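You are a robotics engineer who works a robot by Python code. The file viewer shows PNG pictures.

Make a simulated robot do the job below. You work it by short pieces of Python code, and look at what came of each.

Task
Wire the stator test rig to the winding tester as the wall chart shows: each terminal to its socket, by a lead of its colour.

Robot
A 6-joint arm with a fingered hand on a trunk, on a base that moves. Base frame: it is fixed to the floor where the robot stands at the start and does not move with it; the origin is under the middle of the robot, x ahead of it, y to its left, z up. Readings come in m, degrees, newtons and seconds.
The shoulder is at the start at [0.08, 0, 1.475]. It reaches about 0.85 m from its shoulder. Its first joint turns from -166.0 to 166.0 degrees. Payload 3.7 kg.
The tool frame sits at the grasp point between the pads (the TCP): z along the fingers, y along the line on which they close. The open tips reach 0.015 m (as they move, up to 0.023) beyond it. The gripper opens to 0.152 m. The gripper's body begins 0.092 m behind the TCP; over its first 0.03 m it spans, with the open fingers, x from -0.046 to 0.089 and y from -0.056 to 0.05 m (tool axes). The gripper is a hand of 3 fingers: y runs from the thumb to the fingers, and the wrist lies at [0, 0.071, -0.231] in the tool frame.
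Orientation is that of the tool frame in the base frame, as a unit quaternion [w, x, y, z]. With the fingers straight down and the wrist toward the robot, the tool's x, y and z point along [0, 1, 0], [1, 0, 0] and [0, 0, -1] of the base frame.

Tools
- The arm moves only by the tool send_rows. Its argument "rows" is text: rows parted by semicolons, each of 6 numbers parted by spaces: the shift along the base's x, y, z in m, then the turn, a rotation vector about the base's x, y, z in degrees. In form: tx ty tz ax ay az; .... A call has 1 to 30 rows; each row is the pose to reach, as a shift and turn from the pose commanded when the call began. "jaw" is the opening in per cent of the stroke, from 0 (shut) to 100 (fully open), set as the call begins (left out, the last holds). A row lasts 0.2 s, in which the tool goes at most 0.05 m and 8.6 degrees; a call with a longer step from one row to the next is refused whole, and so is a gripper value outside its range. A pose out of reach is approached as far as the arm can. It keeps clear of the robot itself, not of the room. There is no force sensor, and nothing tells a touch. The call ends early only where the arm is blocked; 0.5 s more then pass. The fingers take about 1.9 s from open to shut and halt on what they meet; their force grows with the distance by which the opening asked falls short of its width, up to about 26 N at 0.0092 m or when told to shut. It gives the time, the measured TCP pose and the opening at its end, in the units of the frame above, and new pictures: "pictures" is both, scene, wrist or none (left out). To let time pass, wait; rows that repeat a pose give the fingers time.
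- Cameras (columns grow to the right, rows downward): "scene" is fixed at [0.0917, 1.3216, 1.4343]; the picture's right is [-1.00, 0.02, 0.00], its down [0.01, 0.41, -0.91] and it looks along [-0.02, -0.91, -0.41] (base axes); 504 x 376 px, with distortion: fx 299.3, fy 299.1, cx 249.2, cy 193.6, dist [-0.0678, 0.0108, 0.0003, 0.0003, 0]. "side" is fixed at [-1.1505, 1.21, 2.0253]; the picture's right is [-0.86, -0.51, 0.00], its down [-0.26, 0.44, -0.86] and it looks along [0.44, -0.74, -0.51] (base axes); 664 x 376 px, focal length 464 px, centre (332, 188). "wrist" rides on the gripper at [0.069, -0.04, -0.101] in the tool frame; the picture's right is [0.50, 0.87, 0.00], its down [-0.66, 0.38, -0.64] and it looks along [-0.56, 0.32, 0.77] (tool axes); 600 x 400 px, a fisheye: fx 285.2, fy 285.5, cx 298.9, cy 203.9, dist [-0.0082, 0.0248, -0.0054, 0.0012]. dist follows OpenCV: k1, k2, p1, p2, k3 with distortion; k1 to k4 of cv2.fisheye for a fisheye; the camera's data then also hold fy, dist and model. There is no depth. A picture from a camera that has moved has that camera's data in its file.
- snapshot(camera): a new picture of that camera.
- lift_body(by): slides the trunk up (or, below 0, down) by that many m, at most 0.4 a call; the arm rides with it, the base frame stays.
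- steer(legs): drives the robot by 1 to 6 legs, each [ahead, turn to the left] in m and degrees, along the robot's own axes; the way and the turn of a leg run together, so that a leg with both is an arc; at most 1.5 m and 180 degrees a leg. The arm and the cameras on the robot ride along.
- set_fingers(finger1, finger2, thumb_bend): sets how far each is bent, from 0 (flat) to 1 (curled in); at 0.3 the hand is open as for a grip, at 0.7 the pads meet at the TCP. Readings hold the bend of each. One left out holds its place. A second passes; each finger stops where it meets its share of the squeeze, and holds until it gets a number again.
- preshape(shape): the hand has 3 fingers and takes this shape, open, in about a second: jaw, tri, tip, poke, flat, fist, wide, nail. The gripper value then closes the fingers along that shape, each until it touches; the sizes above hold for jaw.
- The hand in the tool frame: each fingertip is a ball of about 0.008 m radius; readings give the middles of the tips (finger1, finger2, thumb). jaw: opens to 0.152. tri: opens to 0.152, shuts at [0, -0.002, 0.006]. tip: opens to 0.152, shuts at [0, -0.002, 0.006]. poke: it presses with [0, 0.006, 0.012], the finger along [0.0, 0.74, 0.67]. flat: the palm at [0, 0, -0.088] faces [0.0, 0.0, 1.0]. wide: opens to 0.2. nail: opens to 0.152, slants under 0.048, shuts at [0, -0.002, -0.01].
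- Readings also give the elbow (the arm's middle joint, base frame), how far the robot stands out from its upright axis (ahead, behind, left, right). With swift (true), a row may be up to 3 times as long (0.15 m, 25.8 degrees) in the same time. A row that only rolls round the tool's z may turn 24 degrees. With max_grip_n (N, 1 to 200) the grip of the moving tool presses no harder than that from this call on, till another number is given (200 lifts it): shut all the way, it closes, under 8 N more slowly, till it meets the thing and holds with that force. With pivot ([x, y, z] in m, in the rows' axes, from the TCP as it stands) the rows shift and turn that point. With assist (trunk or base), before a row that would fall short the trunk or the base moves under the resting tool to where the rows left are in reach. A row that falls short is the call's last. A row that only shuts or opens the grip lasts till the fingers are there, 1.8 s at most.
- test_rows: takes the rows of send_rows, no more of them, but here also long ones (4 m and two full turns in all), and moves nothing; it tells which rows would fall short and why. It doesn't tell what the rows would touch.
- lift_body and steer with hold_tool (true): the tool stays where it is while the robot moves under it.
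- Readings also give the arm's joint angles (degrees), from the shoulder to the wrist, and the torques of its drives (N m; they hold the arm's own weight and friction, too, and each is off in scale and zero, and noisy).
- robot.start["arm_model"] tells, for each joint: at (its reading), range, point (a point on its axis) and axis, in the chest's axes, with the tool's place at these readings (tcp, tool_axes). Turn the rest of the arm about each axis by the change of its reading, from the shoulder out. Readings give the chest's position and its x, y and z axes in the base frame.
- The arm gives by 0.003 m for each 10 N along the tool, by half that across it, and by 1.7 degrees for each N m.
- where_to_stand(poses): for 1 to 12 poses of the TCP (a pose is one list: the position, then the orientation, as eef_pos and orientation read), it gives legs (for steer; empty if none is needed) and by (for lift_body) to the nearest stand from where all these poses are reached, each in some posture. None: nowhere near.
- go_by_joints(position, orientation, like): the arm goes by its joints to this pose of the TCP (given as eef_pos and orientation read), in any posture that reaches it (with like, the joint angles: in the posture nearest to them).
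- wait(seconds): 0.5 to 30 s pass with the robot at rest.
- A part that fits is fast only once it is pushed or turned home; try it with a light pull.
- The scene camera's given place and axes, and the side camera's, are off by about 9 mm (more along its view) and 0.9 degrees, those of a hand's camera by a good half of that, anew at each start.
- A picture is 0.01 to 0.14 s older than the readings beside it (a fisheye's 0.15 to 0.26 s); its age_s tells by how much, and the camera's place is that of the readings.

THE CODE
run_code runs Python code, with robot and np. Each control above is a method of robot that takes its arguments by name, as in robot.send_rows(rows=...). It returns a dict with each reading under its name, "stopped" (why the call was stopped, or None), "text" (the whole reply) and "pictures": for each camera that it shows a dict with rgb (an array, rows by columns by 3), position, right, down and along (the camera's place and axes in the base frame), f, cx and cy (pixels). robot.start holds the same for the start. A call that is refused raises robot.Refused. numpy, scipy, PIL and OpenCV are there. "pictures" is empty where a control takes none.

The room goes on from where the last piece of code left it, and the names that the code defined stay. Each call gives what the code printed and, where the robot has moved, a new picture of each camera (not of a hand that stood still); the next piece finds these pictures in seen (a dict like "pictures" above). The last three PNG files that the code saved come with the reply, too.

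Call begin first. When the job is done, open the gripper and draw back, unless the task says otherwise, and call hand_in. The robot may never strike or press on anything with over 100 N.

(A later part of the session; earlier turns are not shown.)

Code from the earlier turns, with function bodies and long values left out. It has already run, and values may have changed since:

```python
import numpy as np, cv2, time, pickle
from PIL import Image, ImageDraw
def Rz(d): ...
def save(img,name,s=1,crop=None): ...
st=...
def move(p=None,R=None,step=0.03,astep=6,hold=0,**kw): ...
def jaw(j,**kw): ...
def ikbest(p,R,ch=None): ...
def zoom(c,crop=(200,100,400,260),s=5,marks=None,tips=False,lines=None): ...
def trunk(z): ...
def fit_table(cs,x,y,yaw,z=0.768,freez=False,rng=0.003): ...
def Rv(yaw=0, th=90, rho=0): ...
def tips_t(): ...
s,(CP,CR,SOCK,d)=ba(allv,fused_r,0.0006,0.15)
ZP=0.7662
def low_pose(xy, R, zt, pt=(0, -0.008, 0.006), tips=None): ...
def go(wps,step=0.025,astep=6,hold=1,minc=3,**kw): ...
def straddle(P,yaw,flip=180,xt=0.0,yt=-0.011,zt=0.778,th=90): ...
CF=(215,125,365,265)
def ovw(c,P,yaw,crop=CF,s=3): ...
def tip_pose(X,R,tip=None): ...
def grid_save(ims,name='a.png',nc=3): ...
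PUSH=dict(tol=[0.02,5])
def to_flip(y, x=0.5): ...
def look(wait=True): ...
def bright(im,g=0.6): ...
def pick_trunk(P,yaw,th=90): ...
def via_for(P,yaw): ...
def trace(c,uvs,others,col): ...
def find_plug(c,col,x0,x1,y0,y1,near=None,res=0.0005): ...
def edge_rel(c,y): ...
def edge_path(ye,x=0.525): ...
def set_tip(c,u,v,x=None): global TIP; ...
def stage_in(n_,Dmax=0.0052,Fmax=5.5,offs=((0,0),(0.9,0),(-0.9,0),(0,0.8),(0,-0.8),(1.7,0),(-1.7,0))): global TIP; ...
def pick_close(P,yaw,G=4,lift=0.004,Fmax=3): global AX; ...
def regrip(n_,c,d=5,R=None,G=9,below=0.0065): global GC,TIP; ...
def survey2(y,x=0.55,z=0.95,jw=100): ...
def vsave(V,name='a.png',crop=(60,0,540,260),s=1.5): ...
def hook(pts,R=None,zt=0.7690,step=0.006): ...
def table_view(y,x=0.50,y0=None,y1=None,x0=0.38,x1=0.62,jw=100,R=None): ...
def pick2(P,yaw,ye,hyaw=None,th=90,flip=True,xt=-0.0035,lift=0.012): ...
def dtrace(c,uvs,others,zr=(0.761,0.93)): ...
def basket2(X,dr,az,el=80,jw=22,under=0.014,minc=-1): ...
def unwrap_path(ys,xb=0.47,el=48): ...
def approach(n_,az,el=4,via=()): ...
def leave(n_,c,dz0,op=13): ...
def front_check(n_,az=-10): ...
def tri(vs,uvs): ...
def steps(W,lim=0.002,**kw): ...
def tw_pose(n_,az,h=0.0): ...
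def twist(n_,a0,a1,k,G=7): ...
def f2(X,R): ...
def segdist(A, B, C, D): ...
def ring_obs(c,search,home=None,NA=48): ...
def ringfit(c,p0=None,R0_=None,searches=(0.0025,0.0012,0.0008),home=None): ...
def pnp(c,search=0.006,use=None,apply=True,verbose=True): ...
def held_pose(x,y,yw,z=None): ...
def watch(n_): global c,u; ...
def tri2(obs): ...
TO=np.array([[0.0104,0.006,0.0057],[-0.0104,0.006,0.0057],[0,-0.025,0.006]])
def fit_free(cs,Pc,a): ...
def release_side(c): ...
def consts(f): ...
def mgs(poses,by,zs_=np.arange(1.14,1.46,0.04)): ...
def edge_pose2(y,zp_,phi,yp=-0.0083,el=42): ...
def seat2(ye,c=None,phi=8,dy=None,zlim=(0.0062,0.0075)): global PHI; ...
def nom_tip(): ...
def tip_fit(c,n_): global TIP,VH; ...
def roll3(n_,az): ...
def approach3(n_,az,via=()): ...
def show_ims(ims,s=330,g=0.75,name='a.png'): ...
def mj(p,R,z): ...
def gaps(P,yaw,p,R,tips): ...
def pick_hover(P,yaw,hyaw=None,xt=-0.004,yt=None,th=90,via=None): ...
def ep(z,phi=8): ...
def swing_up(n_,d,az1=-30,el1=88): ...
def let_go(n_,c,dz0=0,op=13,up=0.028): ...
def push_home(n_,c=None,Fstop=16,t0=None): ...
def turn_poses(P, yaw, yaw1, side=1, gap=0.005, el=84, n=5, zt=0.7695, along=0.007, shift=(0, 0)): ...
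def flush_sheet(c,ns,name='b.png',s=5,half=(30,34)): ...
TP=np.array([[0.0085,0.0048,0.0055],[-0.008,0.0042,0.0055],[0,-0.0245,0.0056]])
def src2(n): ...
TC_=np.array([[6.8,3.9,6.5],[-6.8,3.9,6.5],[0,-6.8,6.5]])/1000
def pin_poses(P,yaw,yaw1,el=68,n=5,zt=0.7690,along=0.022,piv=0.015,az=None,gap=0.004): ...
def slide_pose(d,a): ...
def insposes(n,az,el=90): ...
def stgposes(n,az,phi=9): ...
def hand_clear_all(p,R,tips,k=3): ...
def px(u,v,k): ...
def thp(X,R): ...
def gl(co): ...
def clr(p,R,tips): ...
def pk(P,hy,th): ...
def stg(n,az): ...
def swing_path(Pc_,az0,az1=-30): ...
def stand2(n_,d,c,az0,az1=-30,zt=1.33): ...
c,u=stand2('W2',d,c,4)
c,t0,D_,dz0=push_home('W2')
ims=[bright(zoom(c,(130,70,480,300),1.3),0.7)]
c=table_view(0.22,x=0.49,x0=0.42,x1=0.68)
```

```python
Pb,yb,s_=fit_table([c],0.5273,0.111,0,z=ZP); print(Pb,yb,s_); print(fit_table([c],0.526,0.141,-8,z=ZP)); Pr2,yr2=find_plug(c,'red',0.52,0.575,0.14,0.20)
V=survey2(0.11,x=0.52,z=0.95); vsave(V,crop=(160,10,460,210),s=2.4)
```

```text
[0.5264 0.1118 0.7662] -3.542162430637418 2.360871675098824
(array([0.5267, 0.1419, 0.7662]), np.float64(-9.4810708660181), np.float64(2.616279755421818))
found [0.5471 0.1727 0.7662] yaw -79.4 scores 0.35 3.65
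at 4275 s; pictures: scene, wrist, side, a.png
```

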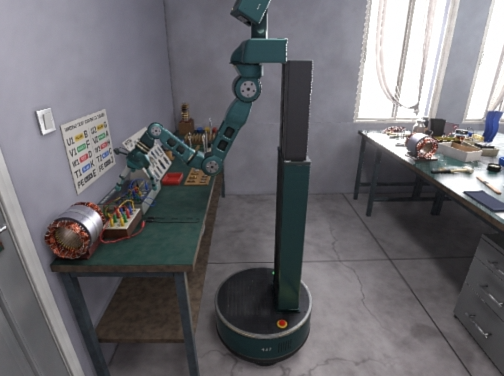

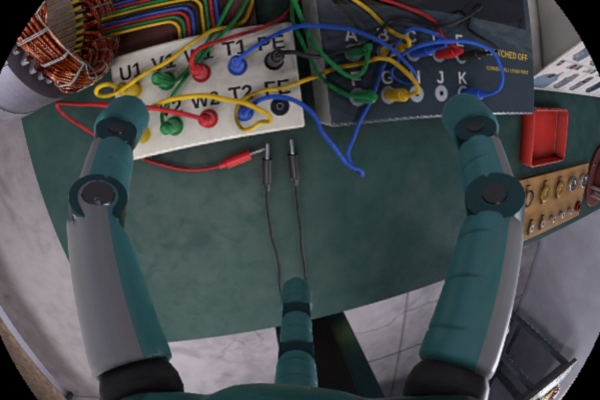

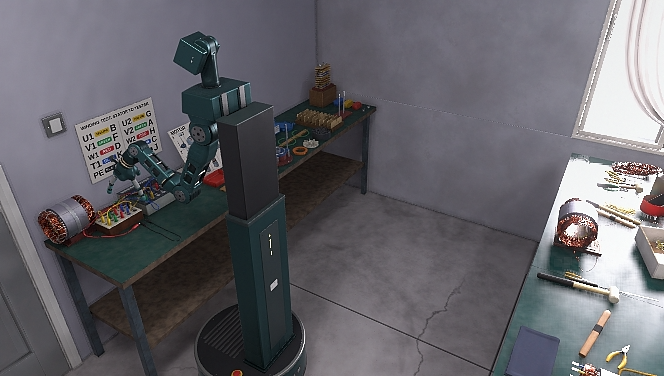

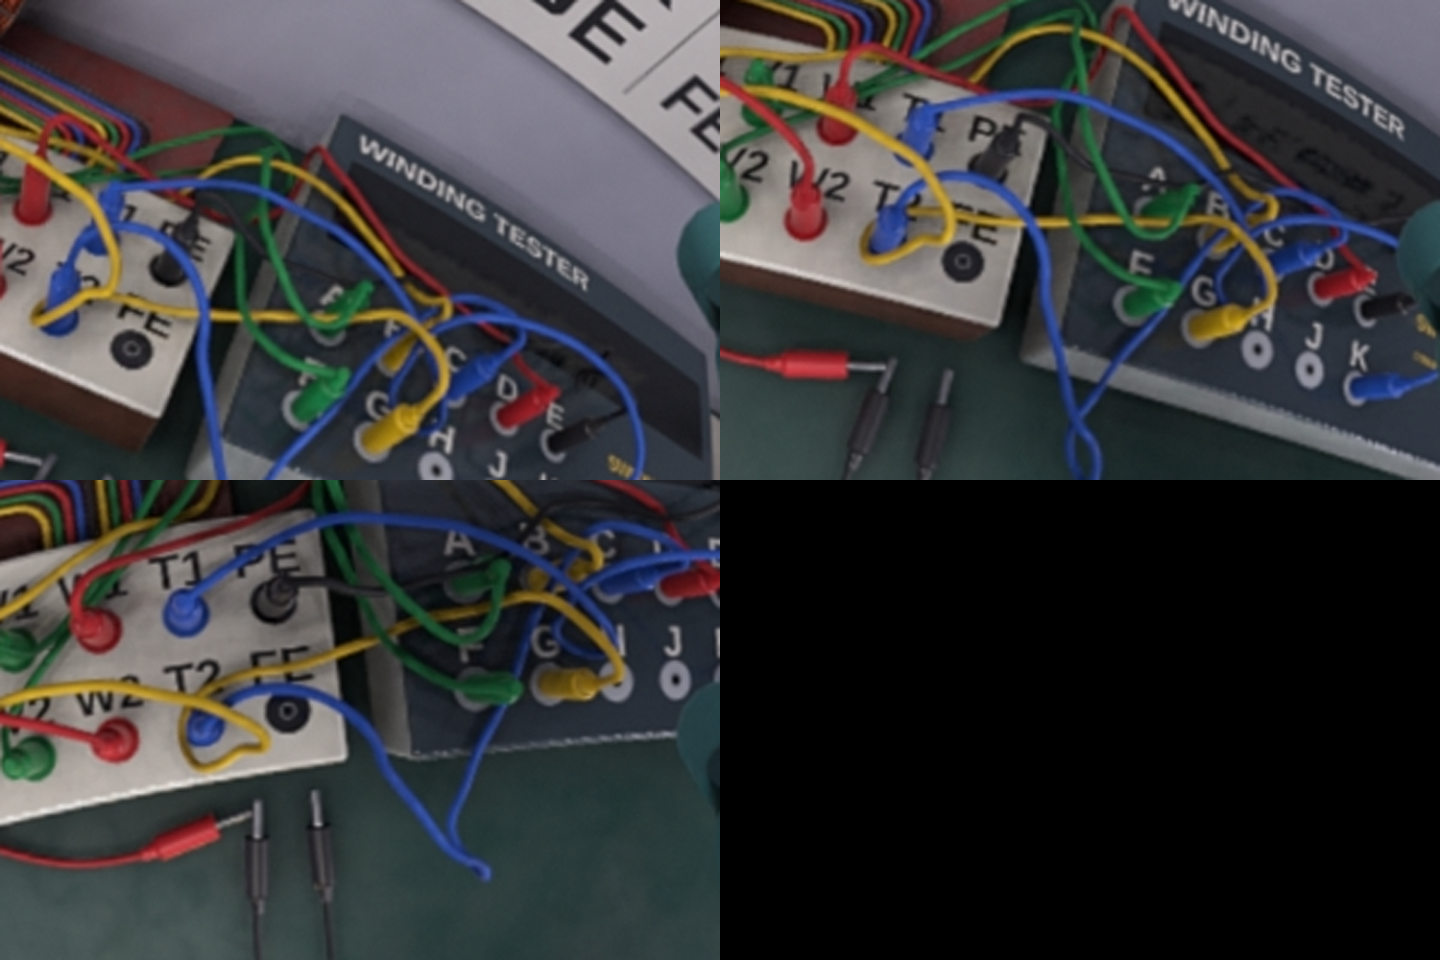

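```python
def pxx(u,v,k):
    u0=u-(720 if k==1 else 0); v0=v-(480 if k==2 else 0); return (160+u0/2.4-0.29,10+v0/2.4-0.29)
o=trace(V[2],[pxx(*q,2) for q in [(250,694),(310,692),(360,722),(400,785),(440,840)]],V[:2],'blue')
print(tri(V,[pxx(110,288,0),pxx(948,236,1),pxx(266,744,2)]))
P,yaw=Pb,yb
p_,R_=straddle(P,yaw+2,xt=-0.005,yt=-0.0105,zt=0.770,th=85); print(hand_clear_all(p_,R_,TO,k=2),gaps(P,yaw,p_,R_,TP),gaps(np.array([0.5267,0.1419,0.7662]),-9.5,p_,R_,TP))
go([([0.51,0.13,0.92],Rv(0,40))],step=0.03)
c,held=pick2(P,yaw,0.195,hyaw=-2,th=85,xt=-0.005)
```

```text
(263.87666666666667, 98.87666666666667) [([0.6073, 0.1404, 0.874], 0.22)]
(288.87666666666667, 98.04333333333334) [([0.6053, 0.1227, 0.8754], 0.24)]
(309.71, 110.54333333333334) [([0.5941, 0.1081, 0.8724], 0.23)]
(326.37666666666667, 136.79333333333335) [([0.5707, 0.0944, 0.8608], 0.24)]
(343.04333333333335, 159.71) [([0.5481, 0.0801, 0.8549], 0.23)]
(array([0.5905, 0.1369, 0.8603]), [[0.6, -0.0], [-0.3, 0.1], [-0.2, 0.1]])
[('box', 8.9, 'kn1'), ('table', 10.5, 'dist0')] [np.float64(0.8), np.float64(0.8), np.float64(0.2)] [np.float64(2.5), np.float64(0.8), np.float64(30.3)]
trunk 1.40 margin 23 (now 1.33: 10)
plug [0.5273 0.1109 0.7662] yaw -1.7 score 2.62
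clearance at surface (8.9, 'kn1', 'box')
down at 0.7678464018663353 [0.7706 0.7722 0.7712] [-2.3  1.6  5.8]
plug [0.5242 0.1106 0.7662] yaw -2.1 score 2.66 tool [ -2.9 -11.3   8.5]
[[5.7, 3.0, 7.3], [-5.7, 4.1, 6.7], [-0.2, -19.5, 6.5]]
[[5.6, 3.6, 7.4], [-5.7, 4.1, 6.7], [0.0, -20.4, 5.4]]
HELD
[[5.6, 3.6, 7.4], [-5.7, 4.1, 6.7], [0.0, -20.4, 5.4]]
gap 24.2
[[5.6, 3.6, 7.4], [-5.9, 3.5, 8.7], [0.3, -8.9, 7.1]] [-9.4 26.4]
at 4309 s; pictures: scene, wrist, side, a.png
```

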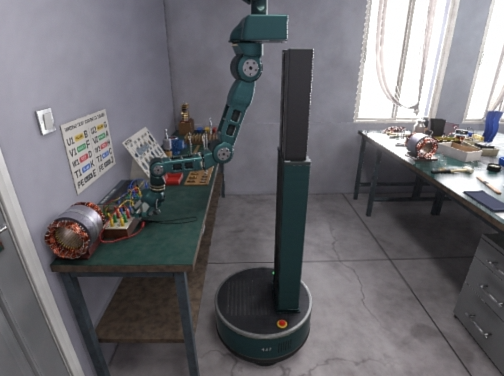

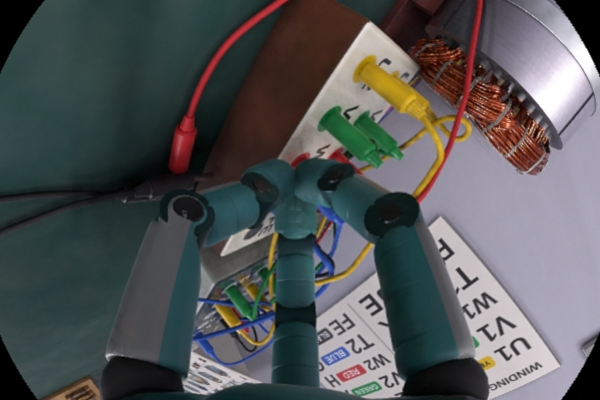

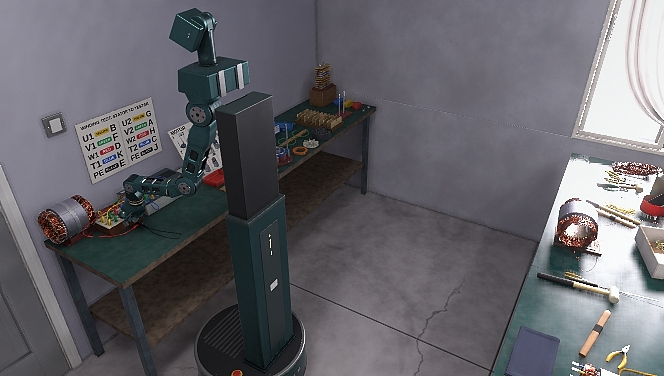

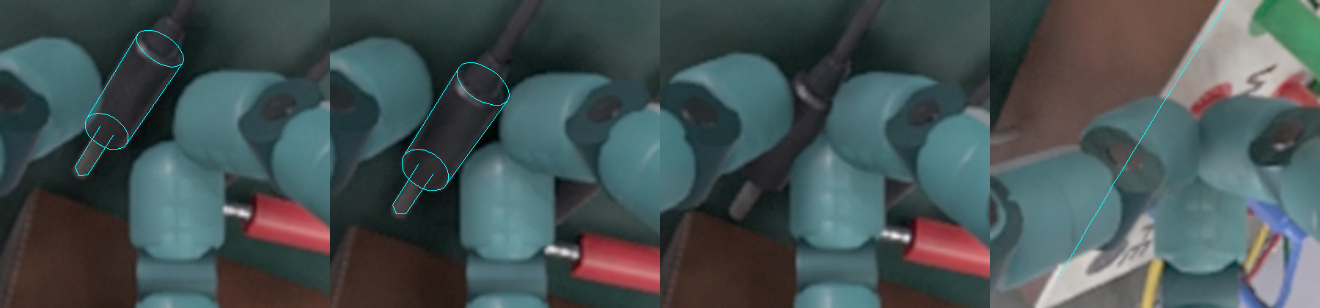

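```python
go([(st.p+[-0.025,0,0.02],st.R),([0.52,0.17,0.885],Rv(0,30)@Rz(-45)),([0.50,0.16,0.90],Rv(-5,35))],step=0.03,astep=8,minc=0)
c=table_view(0.16,x=0.48,x0=0.36,x1=0.62)
```

```text
pnp holes 0 ring (283, 294) true-cmd [ 0.3 -0.4  1.5] [-0.1   0.2  -0.05]
at 4316 s; pictures: scene, wrist, side, a.png
```

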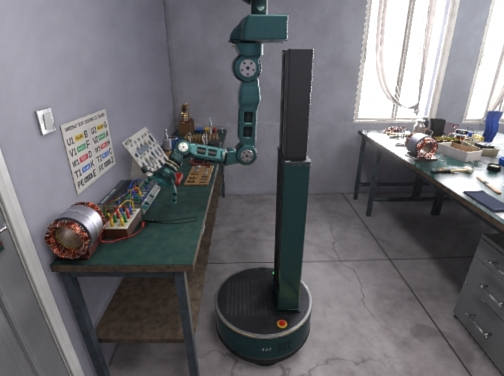

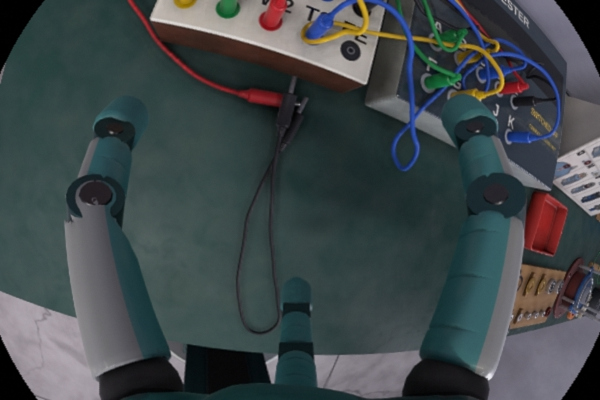

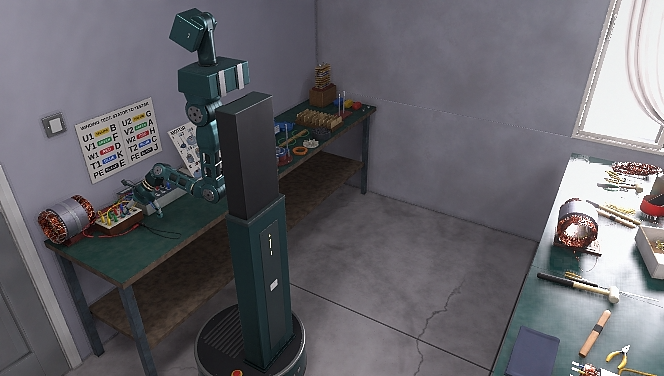

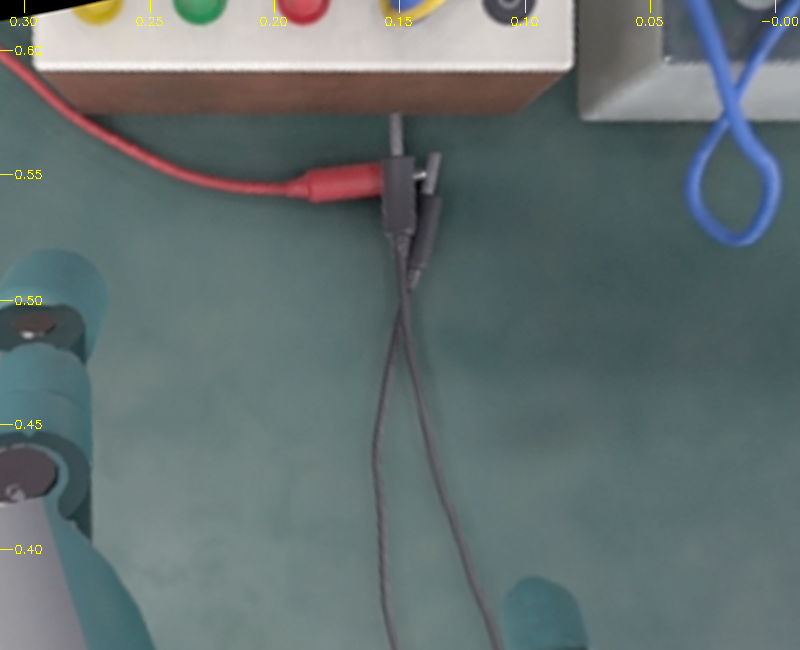

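```python
for el in (45,50,55,60):
    for X in (0.554,0.558):
        R_=Rv(-25,el); p_=low_pose(np.array([X,0.212]),R_,0.769,pt=(0,0,0.006),tips=TC_)
        print(el,X,hand_clear_all(p_,R_,TC_,k=2),(p_+TC_@R_.T).round(4).tolist(),round(ikbest(p_,R_)[1]),round(ikbest(p_+[-0.08,0.03,0],R_)[1]))
```

```text
45 0.554 [('table', 4.3, 'dist1'), ('box', 13.9, 'dist2')] [[0.557, 0.2063, 0.7786], [0.5483, 0.2103, 0.769], [0.5572, 0.218, 0.7738]] 44 2
45 0.558 [('table', 4.3, 'dist1'), ('box', 9.9, 'dist2')] [[0.561, 0.2063, 0.7786], [0.5523, 0.2103, 0.769], [0.5612, 0.218, 0.7738]] 46 3
50 0.554 [('table', 5.3, 'dist1'), ('box', 13.3, 'dist2')] [[0.5574, 0.2061, 0.7777], [0.5479, 0.2105, 0.769], [0.5572, 0.218, 0.7734]] 57 21
50 0.558 [('table', 5.3, 'dist1'), ('box', 9.3, 'dist2')] [[0.5614, 0.2061, 0.7777], [0.5519, 0.2105, 0.769], [0.5612, 0.218, 0.7734]] 57 22
55 0.554 [('table', 6.2, 'dist1'), ('box', 12.1, 'dist0')] [[0.5577, 0.206, 0.7768], [0.5476, 0.2107, 0.769], [0.5571, 0.218, 0.7729]] 60 33
55 0.558 [('table', 6.2, 'dist1'), ('box', 8.1, 'dist0')] [[0.5617, 0.206, 0.7768], [0.5516, 0.2107, 0.769], [0.5611, 0.218, 0.7729]] 59 34
60 0.554 [('table', 7.1, 'dist1'), ('box', 10.9, 'dist0')] [[0.5579, 0.2059, 0.7758], [0.5472, 0.2108, 0.769], [0.5571, 0.2181, 0.7724]] 60 41
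60 0.558 [('box', 6.9, 'dist0'), ('table', 7.1, 'dist1')] [[0.5619, 0.2059, 0.7758], [0.5512, 0.2108, 0.769], [0.5611, 0.2181, 0.7724]] 59 42
at 4316 s; pictures: none, as the robot has not moved
```

```python
hook([(0.559,0.212),(0.535,0.218),(0.505,0.235),(0.475,0.255)],R=Rv(-25,58))
c=table_view(0.19,x=0.48,x0=0.40,x1=0.64)
```

```text
[(6.4, 'dist0', 'box')]
pnp holes 0 ring (241, 262) true-cmd [ 1.3 -1.   0.5] [-0.09  0.   -0.07]
pnp holes 0 ring (242, 268) true-cmd [-0.2  0.9  1.3] [-0.33 -0.12  0.11]
at 4336 s; pictures: scene, wrist, side, b.png, a.png
```

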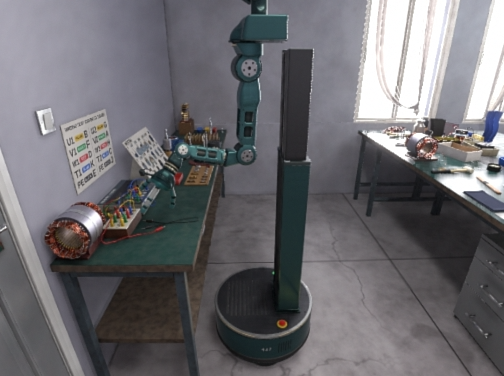

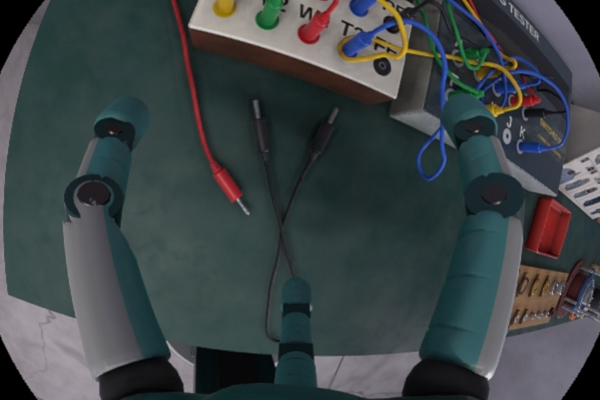

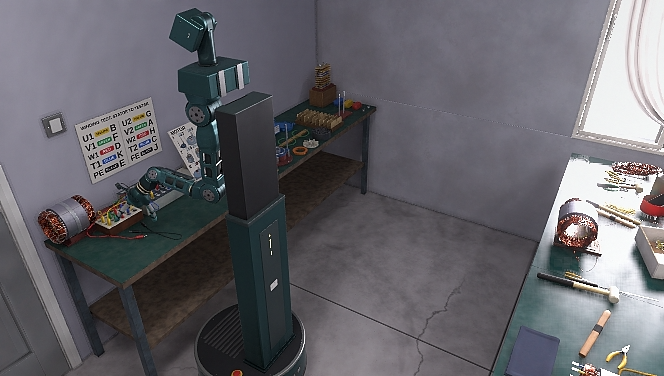

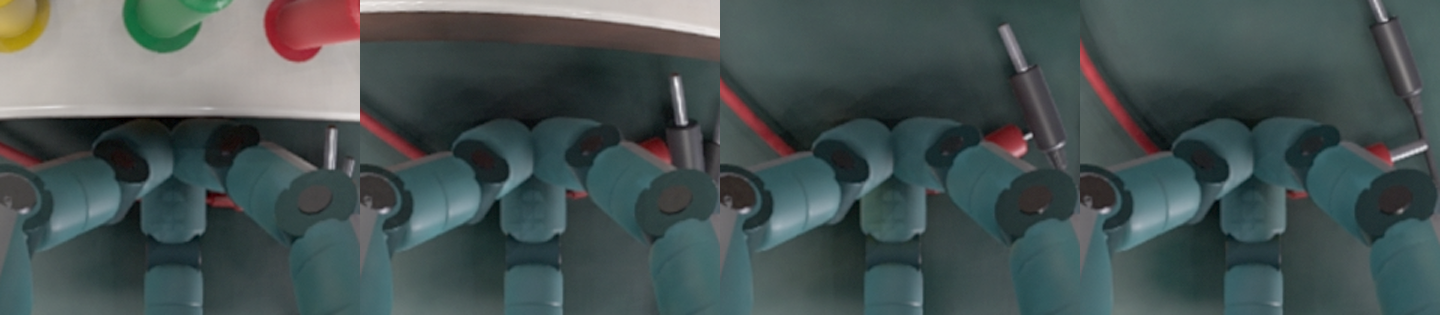

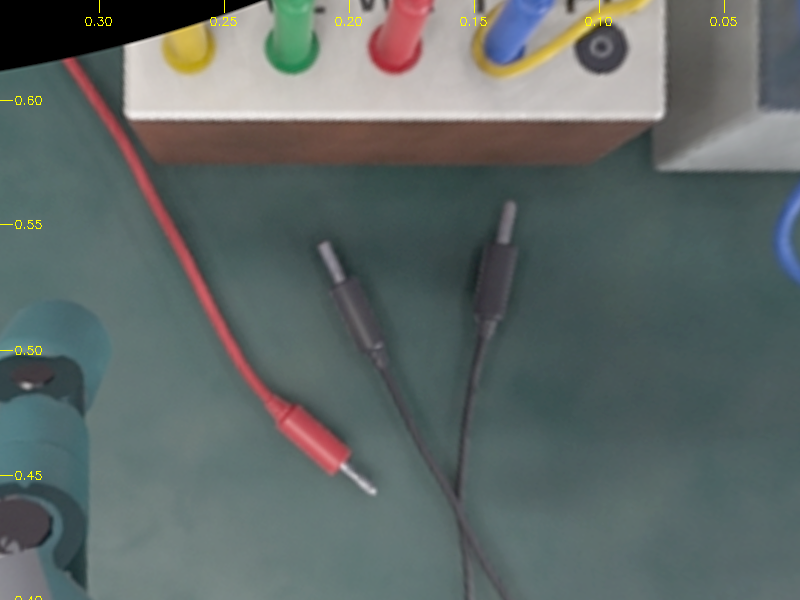

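```python
Pb1,yb1,s_=fit_table([c],0.513,0.196,25,z=ZP); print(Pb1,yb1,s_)
Pb2,yb2,s_=fit_table([c],0.527,0.141,-9,z=ZP); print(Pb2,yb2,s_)
Pr2,yr2,s_=fit_table([c],0.464,0.214,-131,z=ZP); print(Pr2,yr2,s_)
P,yaw=Pb1,yb1
p_,R_=straddle(P,yaw,xt=-0.005,yt=-0.0105,zt=0.770,th=88); print(hand_clear_all(p_,R_,TO,k=2),gaps(P,yaw,p_,R_,TP))
print(src2('touch_down'),src2('refit'))
jaw(20); to_flip(0.157); print(pick_trunk(P,yaw,88))
c,P,yaw=pick_hover(P,yaw,xt=-0.005,via=via_for(P,yaw),th=88); save(bright(ovw(c,P,yaw),0.6),'a.png')
```

```text
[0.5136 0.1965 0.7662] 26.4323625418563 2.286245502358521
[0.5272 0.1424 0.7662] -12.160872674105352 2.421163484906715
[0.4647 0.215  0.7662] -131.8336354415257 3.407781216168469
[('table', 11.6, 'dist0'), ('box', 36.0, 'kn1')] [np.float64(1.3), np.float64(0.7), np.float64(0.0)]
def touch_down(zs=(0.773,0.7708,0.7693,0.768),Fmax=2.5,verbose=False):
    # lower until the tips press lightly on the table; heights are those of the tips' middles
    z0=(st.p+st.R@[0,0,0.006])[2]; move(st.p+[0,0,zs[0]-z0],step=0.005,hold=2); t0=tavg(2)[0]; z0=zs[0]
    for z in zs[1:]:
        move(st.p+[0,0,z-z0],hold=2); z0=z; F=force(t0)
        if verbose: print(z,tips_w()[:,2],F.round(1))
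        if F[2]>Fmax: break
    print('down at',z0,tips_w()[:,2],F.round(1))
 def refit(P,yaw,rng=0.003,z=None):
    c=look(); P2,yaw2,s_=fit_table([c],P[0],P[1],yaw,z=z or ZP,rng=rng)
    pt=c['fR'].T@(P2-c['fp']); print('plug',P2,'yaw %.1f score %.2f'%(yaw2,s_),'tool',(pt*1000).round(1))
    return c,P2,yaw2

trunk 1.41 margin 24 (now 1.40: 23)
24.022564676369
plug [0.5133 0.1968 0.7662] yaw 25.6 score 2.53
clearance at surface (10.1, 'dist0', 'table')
at 4354 s; pictures: scene, wrist, side, a.png
```

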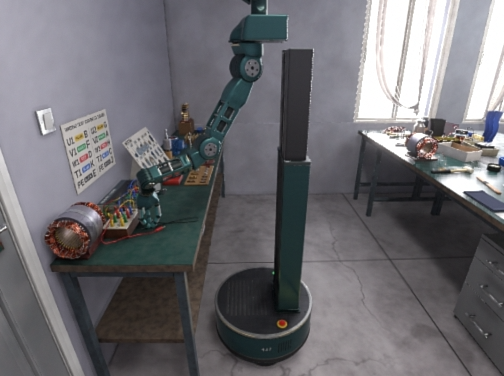

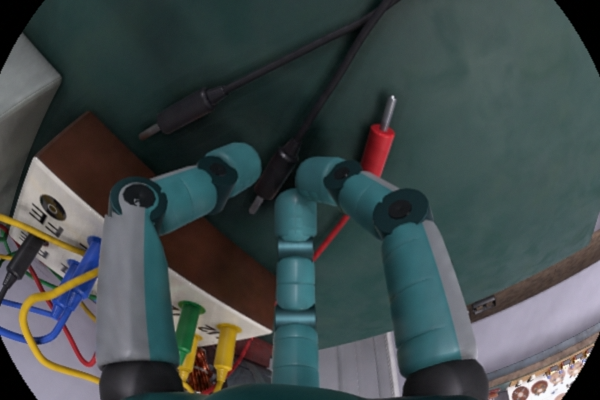

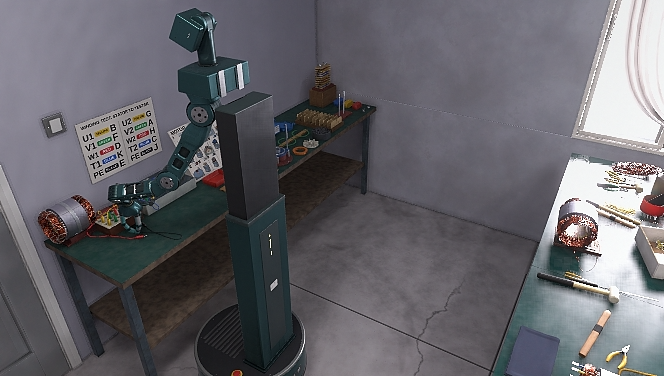

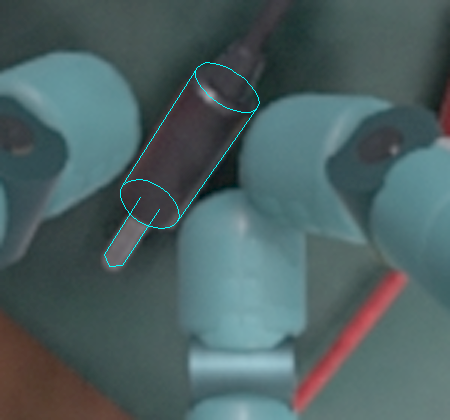

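```python
c,ims,held=pick_close(P,yaw,Fmax=3)
move(st.p+[0,0,0.010],step=0.005,hold=1); c=look(); print(tips_t()); ims.append(zoom(c,CF,3))
grid_save([bright(cv2.resize(i,(330,308)),0.6) for i in ims],nc=4)
```

```text
down at 0.7700962733880566 [0.769  0.7697 0.7692] [-1.9 -0.2  4.5]
plug [0.5129 0.1977 0.7662] yaw 25.9 score 2.74 tool [ -5.4 -10.9  10.1]
[[6.3, 4.3, 6.8], [-6.3, 4.2, 7.1], [-0.5, -20.4, 6.0]]
[[6.3, 4.3, 6.8], [-6.3, 4.2, 7.1], [-0.5, -20.4, 6.0]]
HELD
[[6.3, 4.3, 6.8], [-6.3, 4.2, 7.1], [-0.5, -20.4, 6.0]]
at 4364 s; pictures: scene, wrist, side, a.png
```

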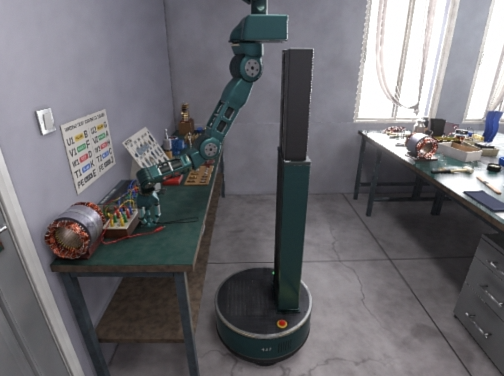

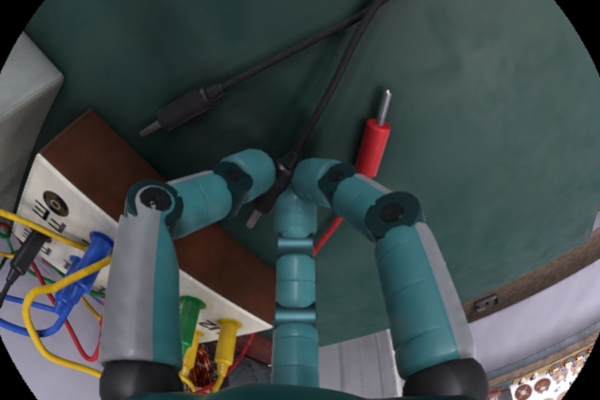

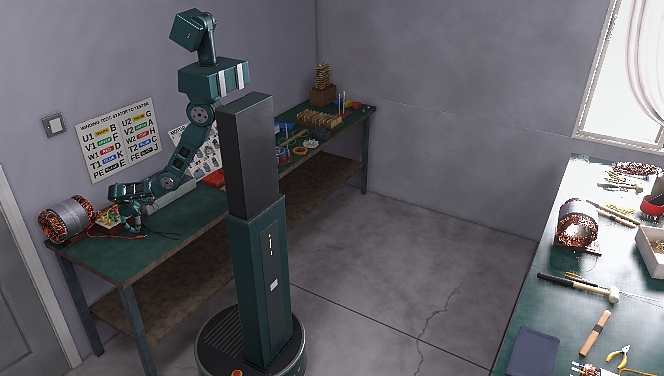

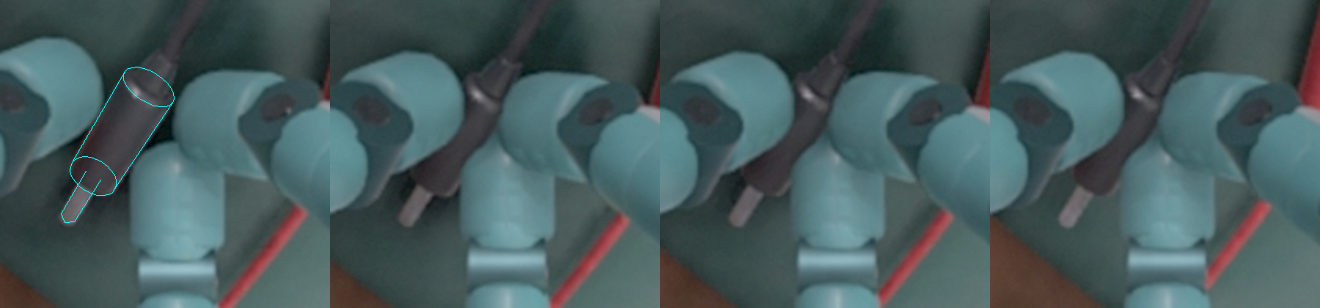

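```python
ims=[]
for w in edge_path(0.195):
    go([w],step=0.008,astep=4,minc=1); c=look(); ims.append(zoom(c,CF,3)); print(tips_t())
    if c['tips'][2,1]>-0.0165: print('LOST'); break
else:
    print(edge_rel(c,0.195))
grid_save([bright(cv2.resize(i,(270,252)),0.6) for i in ims],nc=5)
```

```text
[[6.3, 4.3, 6.8], [-6.3, 4.2, 7.1], [-0.5, -20.4, 6.0]]
[[6.3, 4.3, 6.8], [-6.3, 4.2, 7.1], [-0.5, -20.4, 6.0]]
[[6.3, 4.3, 6.8], [-6.3, 4.2, 7.1], [-0.5, -20.4, 6.0]]
[[6.3, 4.3, 6.8], [-6.3, 4.2, 7.1], [-0.5, -20.4, 6.0]]
[[6.3, 4.3, 6.8], [-6.3, 4.2, 7.1], [-0.5, -20.4, 6.0]]
[-7.7 25.9]
at 4376 s; pictures: scene, wrist, side, a.png
```

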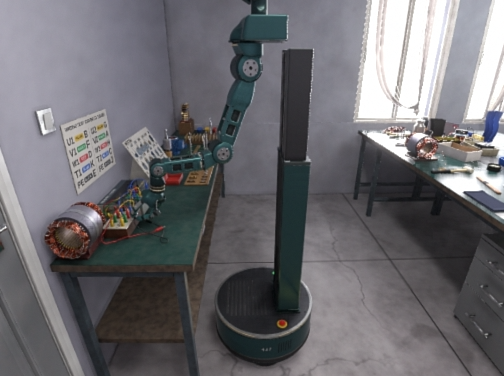

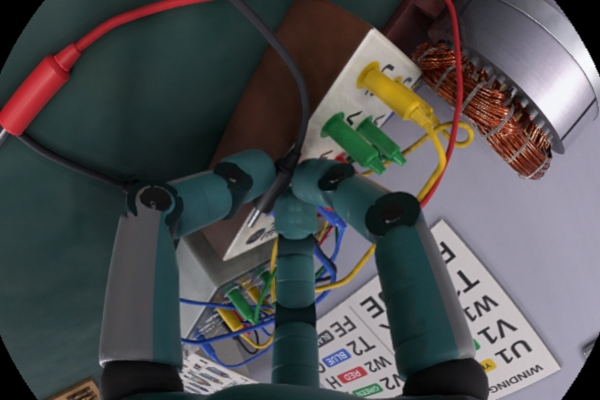

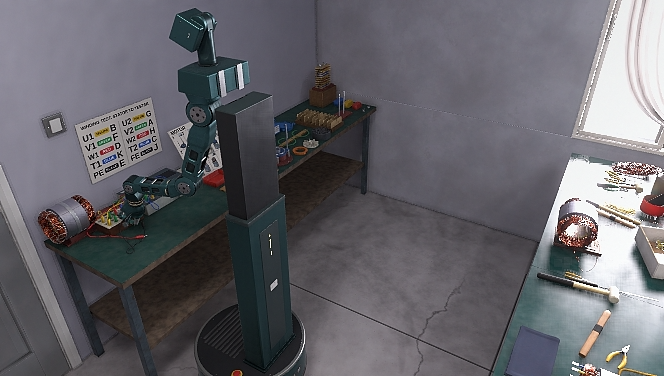

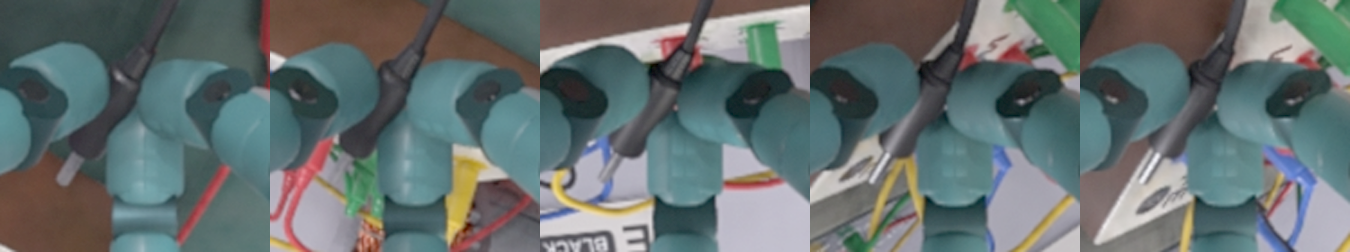

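```python
c,ims,ok=seat2(0.195,c=c,phi=10)
grid_save([bright(cv2.resize(i,(330,308)),0.6) for i in ims],nc=4); print(ok)
```

```text
edge offset -0.8 rel 0.6
z 10.5 [-0.6 -1.4 -1.6] [[6.3, 4.3, 6.8], [-6.3, 4.2, 7.1], [-0.5, -20.4, 6.0]]
z 9.0 [-0.8 -1.9 -3.8] [[6.3, 4.3, 6.8], [-6.3, 4.2, 7.1], [-0.5, -20.4, 6.0]]
contact at 11.0
to 6.6
[[5.4, 3.5, 7.0], [-6.4, 2.6, 6.8], [0.3, -19.9, 4.9]]
SEATED gap 23.0
True
at 4384 s; pictures: scene, wrist, side, a.png
```

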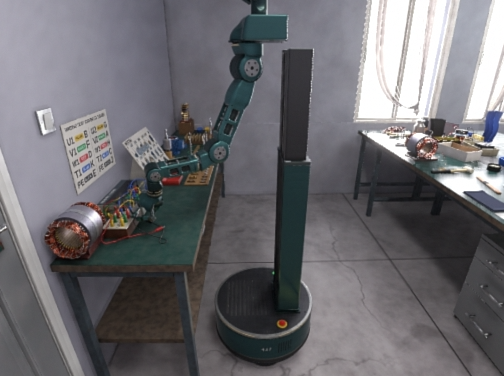

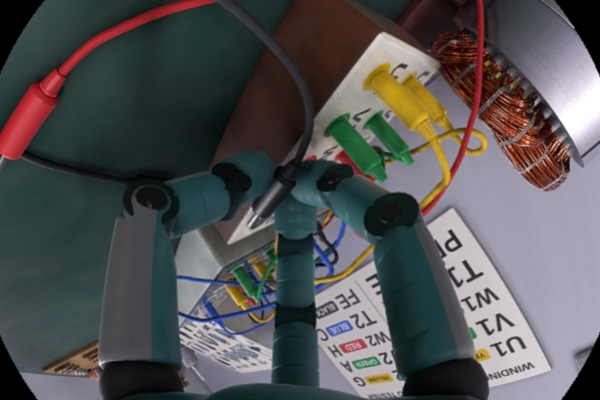

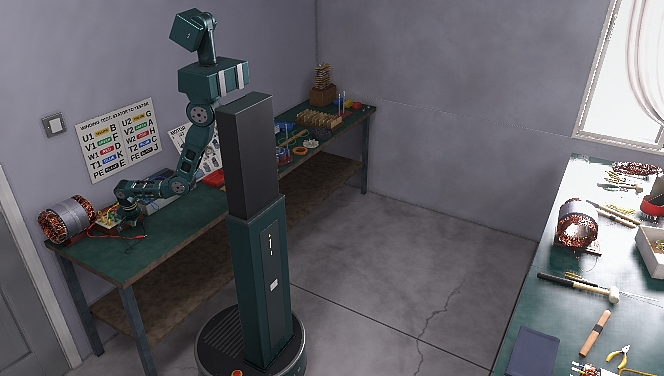

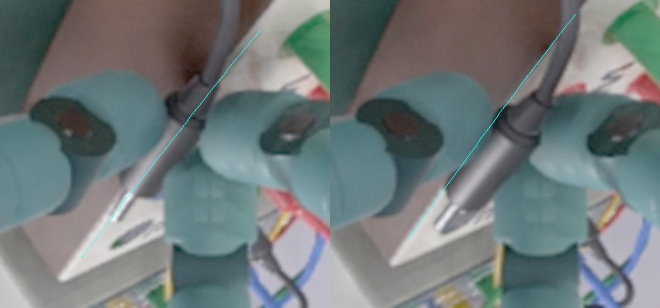

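```python
move(st.p+[-0.012,0,0.005],step=0.005); trunk(1.31)
c=roll3('FE',7)
print(hand_clear_all(tip_pose(SOCK['FE']+[0,0,-0.007],st.R),st.R,np.array(c['tips'])))
```

```text
pnp holes 0 ring (225, 248) true-cmd [-0.8  0.   0.2] [-0.32 -0.19  0.01]
[[5.4, 3.5, 7.0], [-6.4, 2.6, 6.8], [0.3, -19.9, 4.9]]
VH [ -5.4  -8.1   7.  -80.4   0.1] score 2.46 TIP [-38.   -8.   12.5] px [248.8 225.1] [-13.1   2.7   7.4]
grid origin 232 203 scale 10
[('box', 6.0, 'mid1'), ('plug', 8.0, 'dist2'), ('tester', 14.8, 'mid1')]
at 4393 s; pictures: scene, wrist, side, b.png
```

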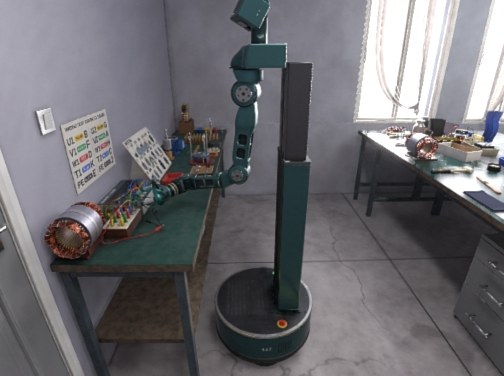

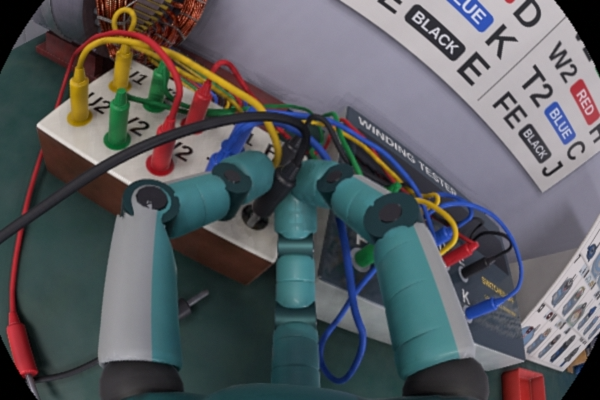

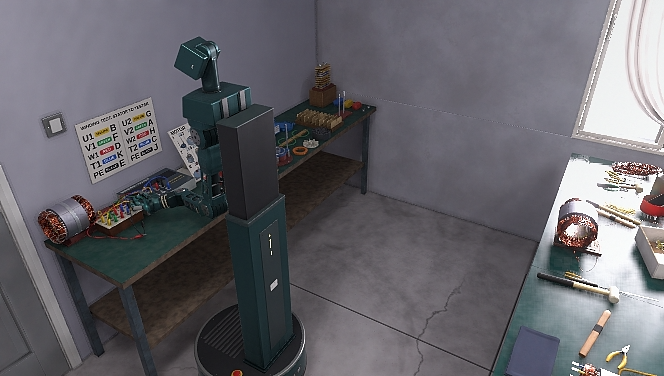

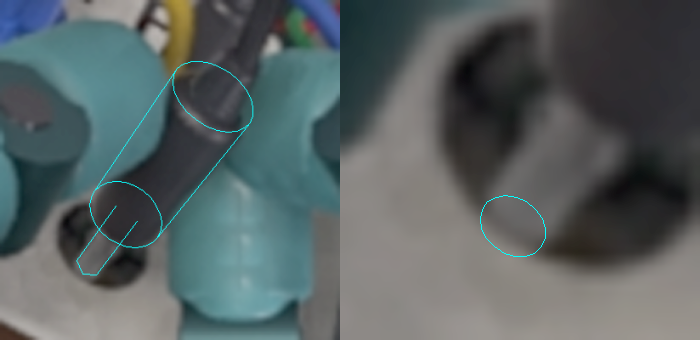

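```python
set_tip(c,249.5,224.5,-0.0375)
c,ims,d=stage_in('FE',Dmax=0.0068,Fmax=4.5)
grid_save([bright(i,0.6) for i in ims],nc=3)
```

```text
TIP [-37.5  -7.8  12.7]
servo 3 [0.1 0.1 0.9]
dn [-0.1 -0.4 -0.7] dev [-0.7 -0.8 -1.3] F [-0.3 -0.3  0. ] 
dn [-0.4 -0.3 -2.4] dev [-0.9 -0.8 -1.2] F [-1.9 -0.7  0.4] 
dn [-0.6 -0.2 -4. ] dev [-1.1 -0.7 -1. ] F [ 0.5 -0.9  1.3] 
dn [-0.7 -0.1 -4.9] dev [-1.3 -0.6 -0.2] F [-1.4 -1.   2.7] 
dn [-0.3 -0.2 -5.8] dev [-0.9 -0.8  0.7] F [-0.  -0.2  3.3] 
dn [-0.1 -0.3 -6.6] dev [-0.8 -0.8  1.7] F [-0.2 -0.2  4.4] 
dn [-0.2 -0.2 -9.7] dev [-0.8 -0.8  0.4] F [-2.1 -1.1  3.9] 
STAGED (0, 0) depth 9.7 [[5.4, 3.5, 7.0], [-6.4, 2.6, 6.8], [0.3, -19.9, 4.9]]
at 4405 s; pictures: scene, wrist, side, a.png
```

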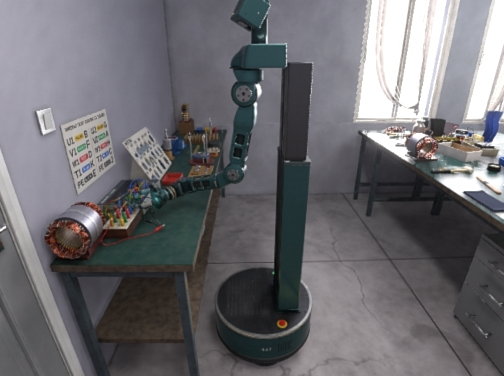

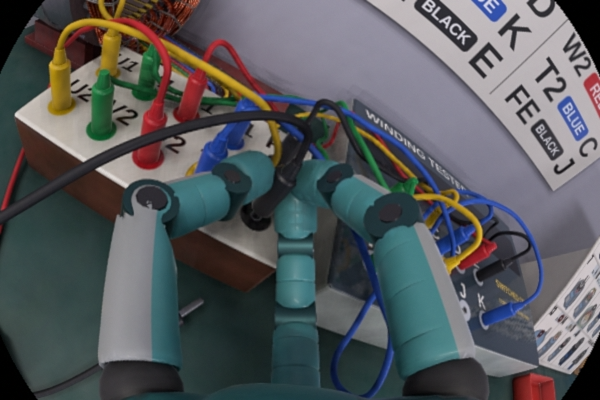

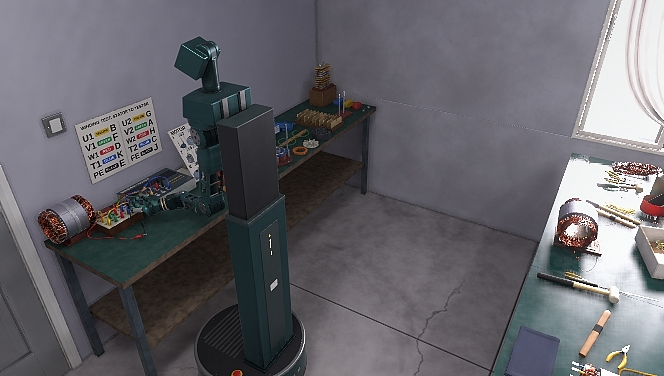

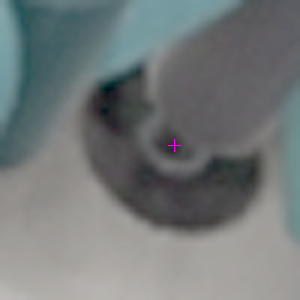

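```python
c,u=stand2('FE',d,c,6,zt=1.34)
```

```text
standing [11.7 -1.1  2.6] score 2.80
deviation 0.0133 1.6 None
t 4420.9 p [0.5897 0.1308 0.8558] z [ 0.03   0.003 -1.   ] y [-0.482 -0.876 -0.017] w 0.0287 q [1.9, 31.5, 0.0, 69.8, 35.5, -80.7, 117.9] bend [0.6, 0.61, 0.6]
Traceback (most recent call last):
  File "code535", line 1, in <module>
    c,u=stand2('FE',d,c,6,zt=1.34)
        ~~~~~~^^^^^^^^^^^^^^^^^^^^
  File "code520", line 7, in stand2
    go(Wq[3:],step=0.008,astep=4,minc=-2); c=look(); pnp(c)
    ~~^^^^^^^^^^^^^^^^^^^^^^^^^^^^^^^^^^^
RuntimeError: fell short
at 4421 s; pictures: scene, wrist, side
```

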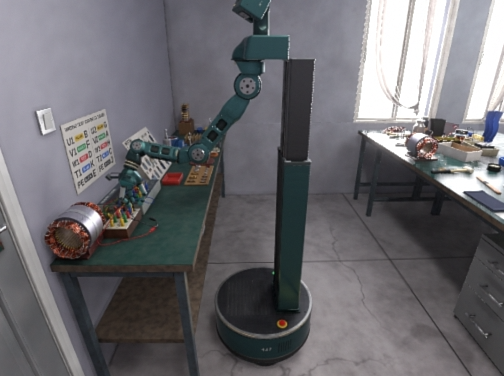

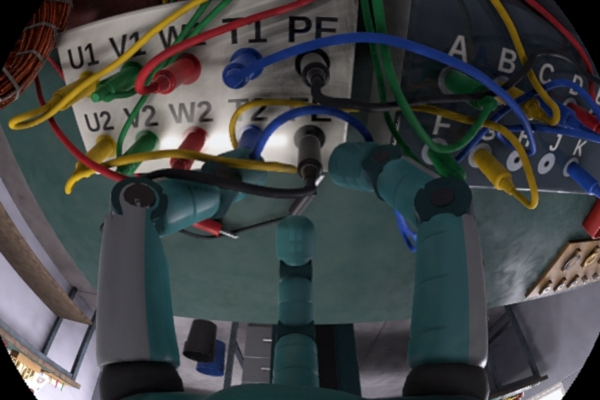

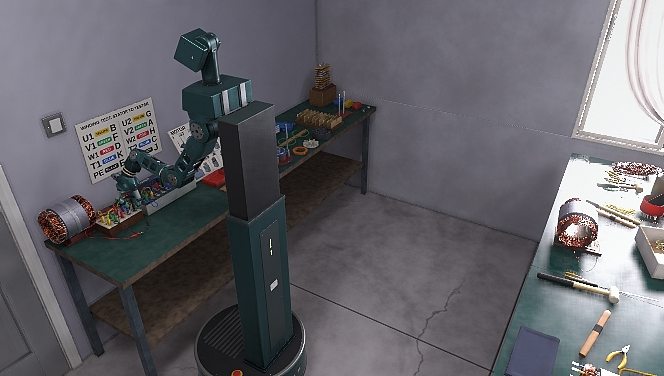

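```python
c=look(); ims=[bright(zoom(c,(150,80,400,260),2.6),0.6)]; print(tips_t(),st.p,np.array(st.r['eef_pos']))
pa=np.array(st.r['eef_pos']); move(pa+[-0.003,0.001,0.008],step=0.006,hold=1,**PUSH); c=look(); pnp(c); print(tips_t(),np.array(st.r['eef_pos'])-st.p); ims.append(bright(zoom(c,(150,80,400,260),2.6),0.6)); grid_save(ims,nc=2)
```

```text
[[23.3, 13.5, 6.3], [-23.1, 13.6, 5.8], [-0.5, -24.2, 4.0]] [0.5979 0.1237 0.8481] [0.5894 0.1308 0.8558]
pnp holes 0 ring (376, 410) true-cmd [-2.7  0.9 -1.6] [-0.3   0.56  0.21]
[[23.3, 13.5, 6.3], [-23.1, 13.6, 5.8], [1.0, -26.3, 6.7]] [-0.0046  0.0001 -0.0023]
at 4424 s; pictures: scene, wrist, side, a.png
```

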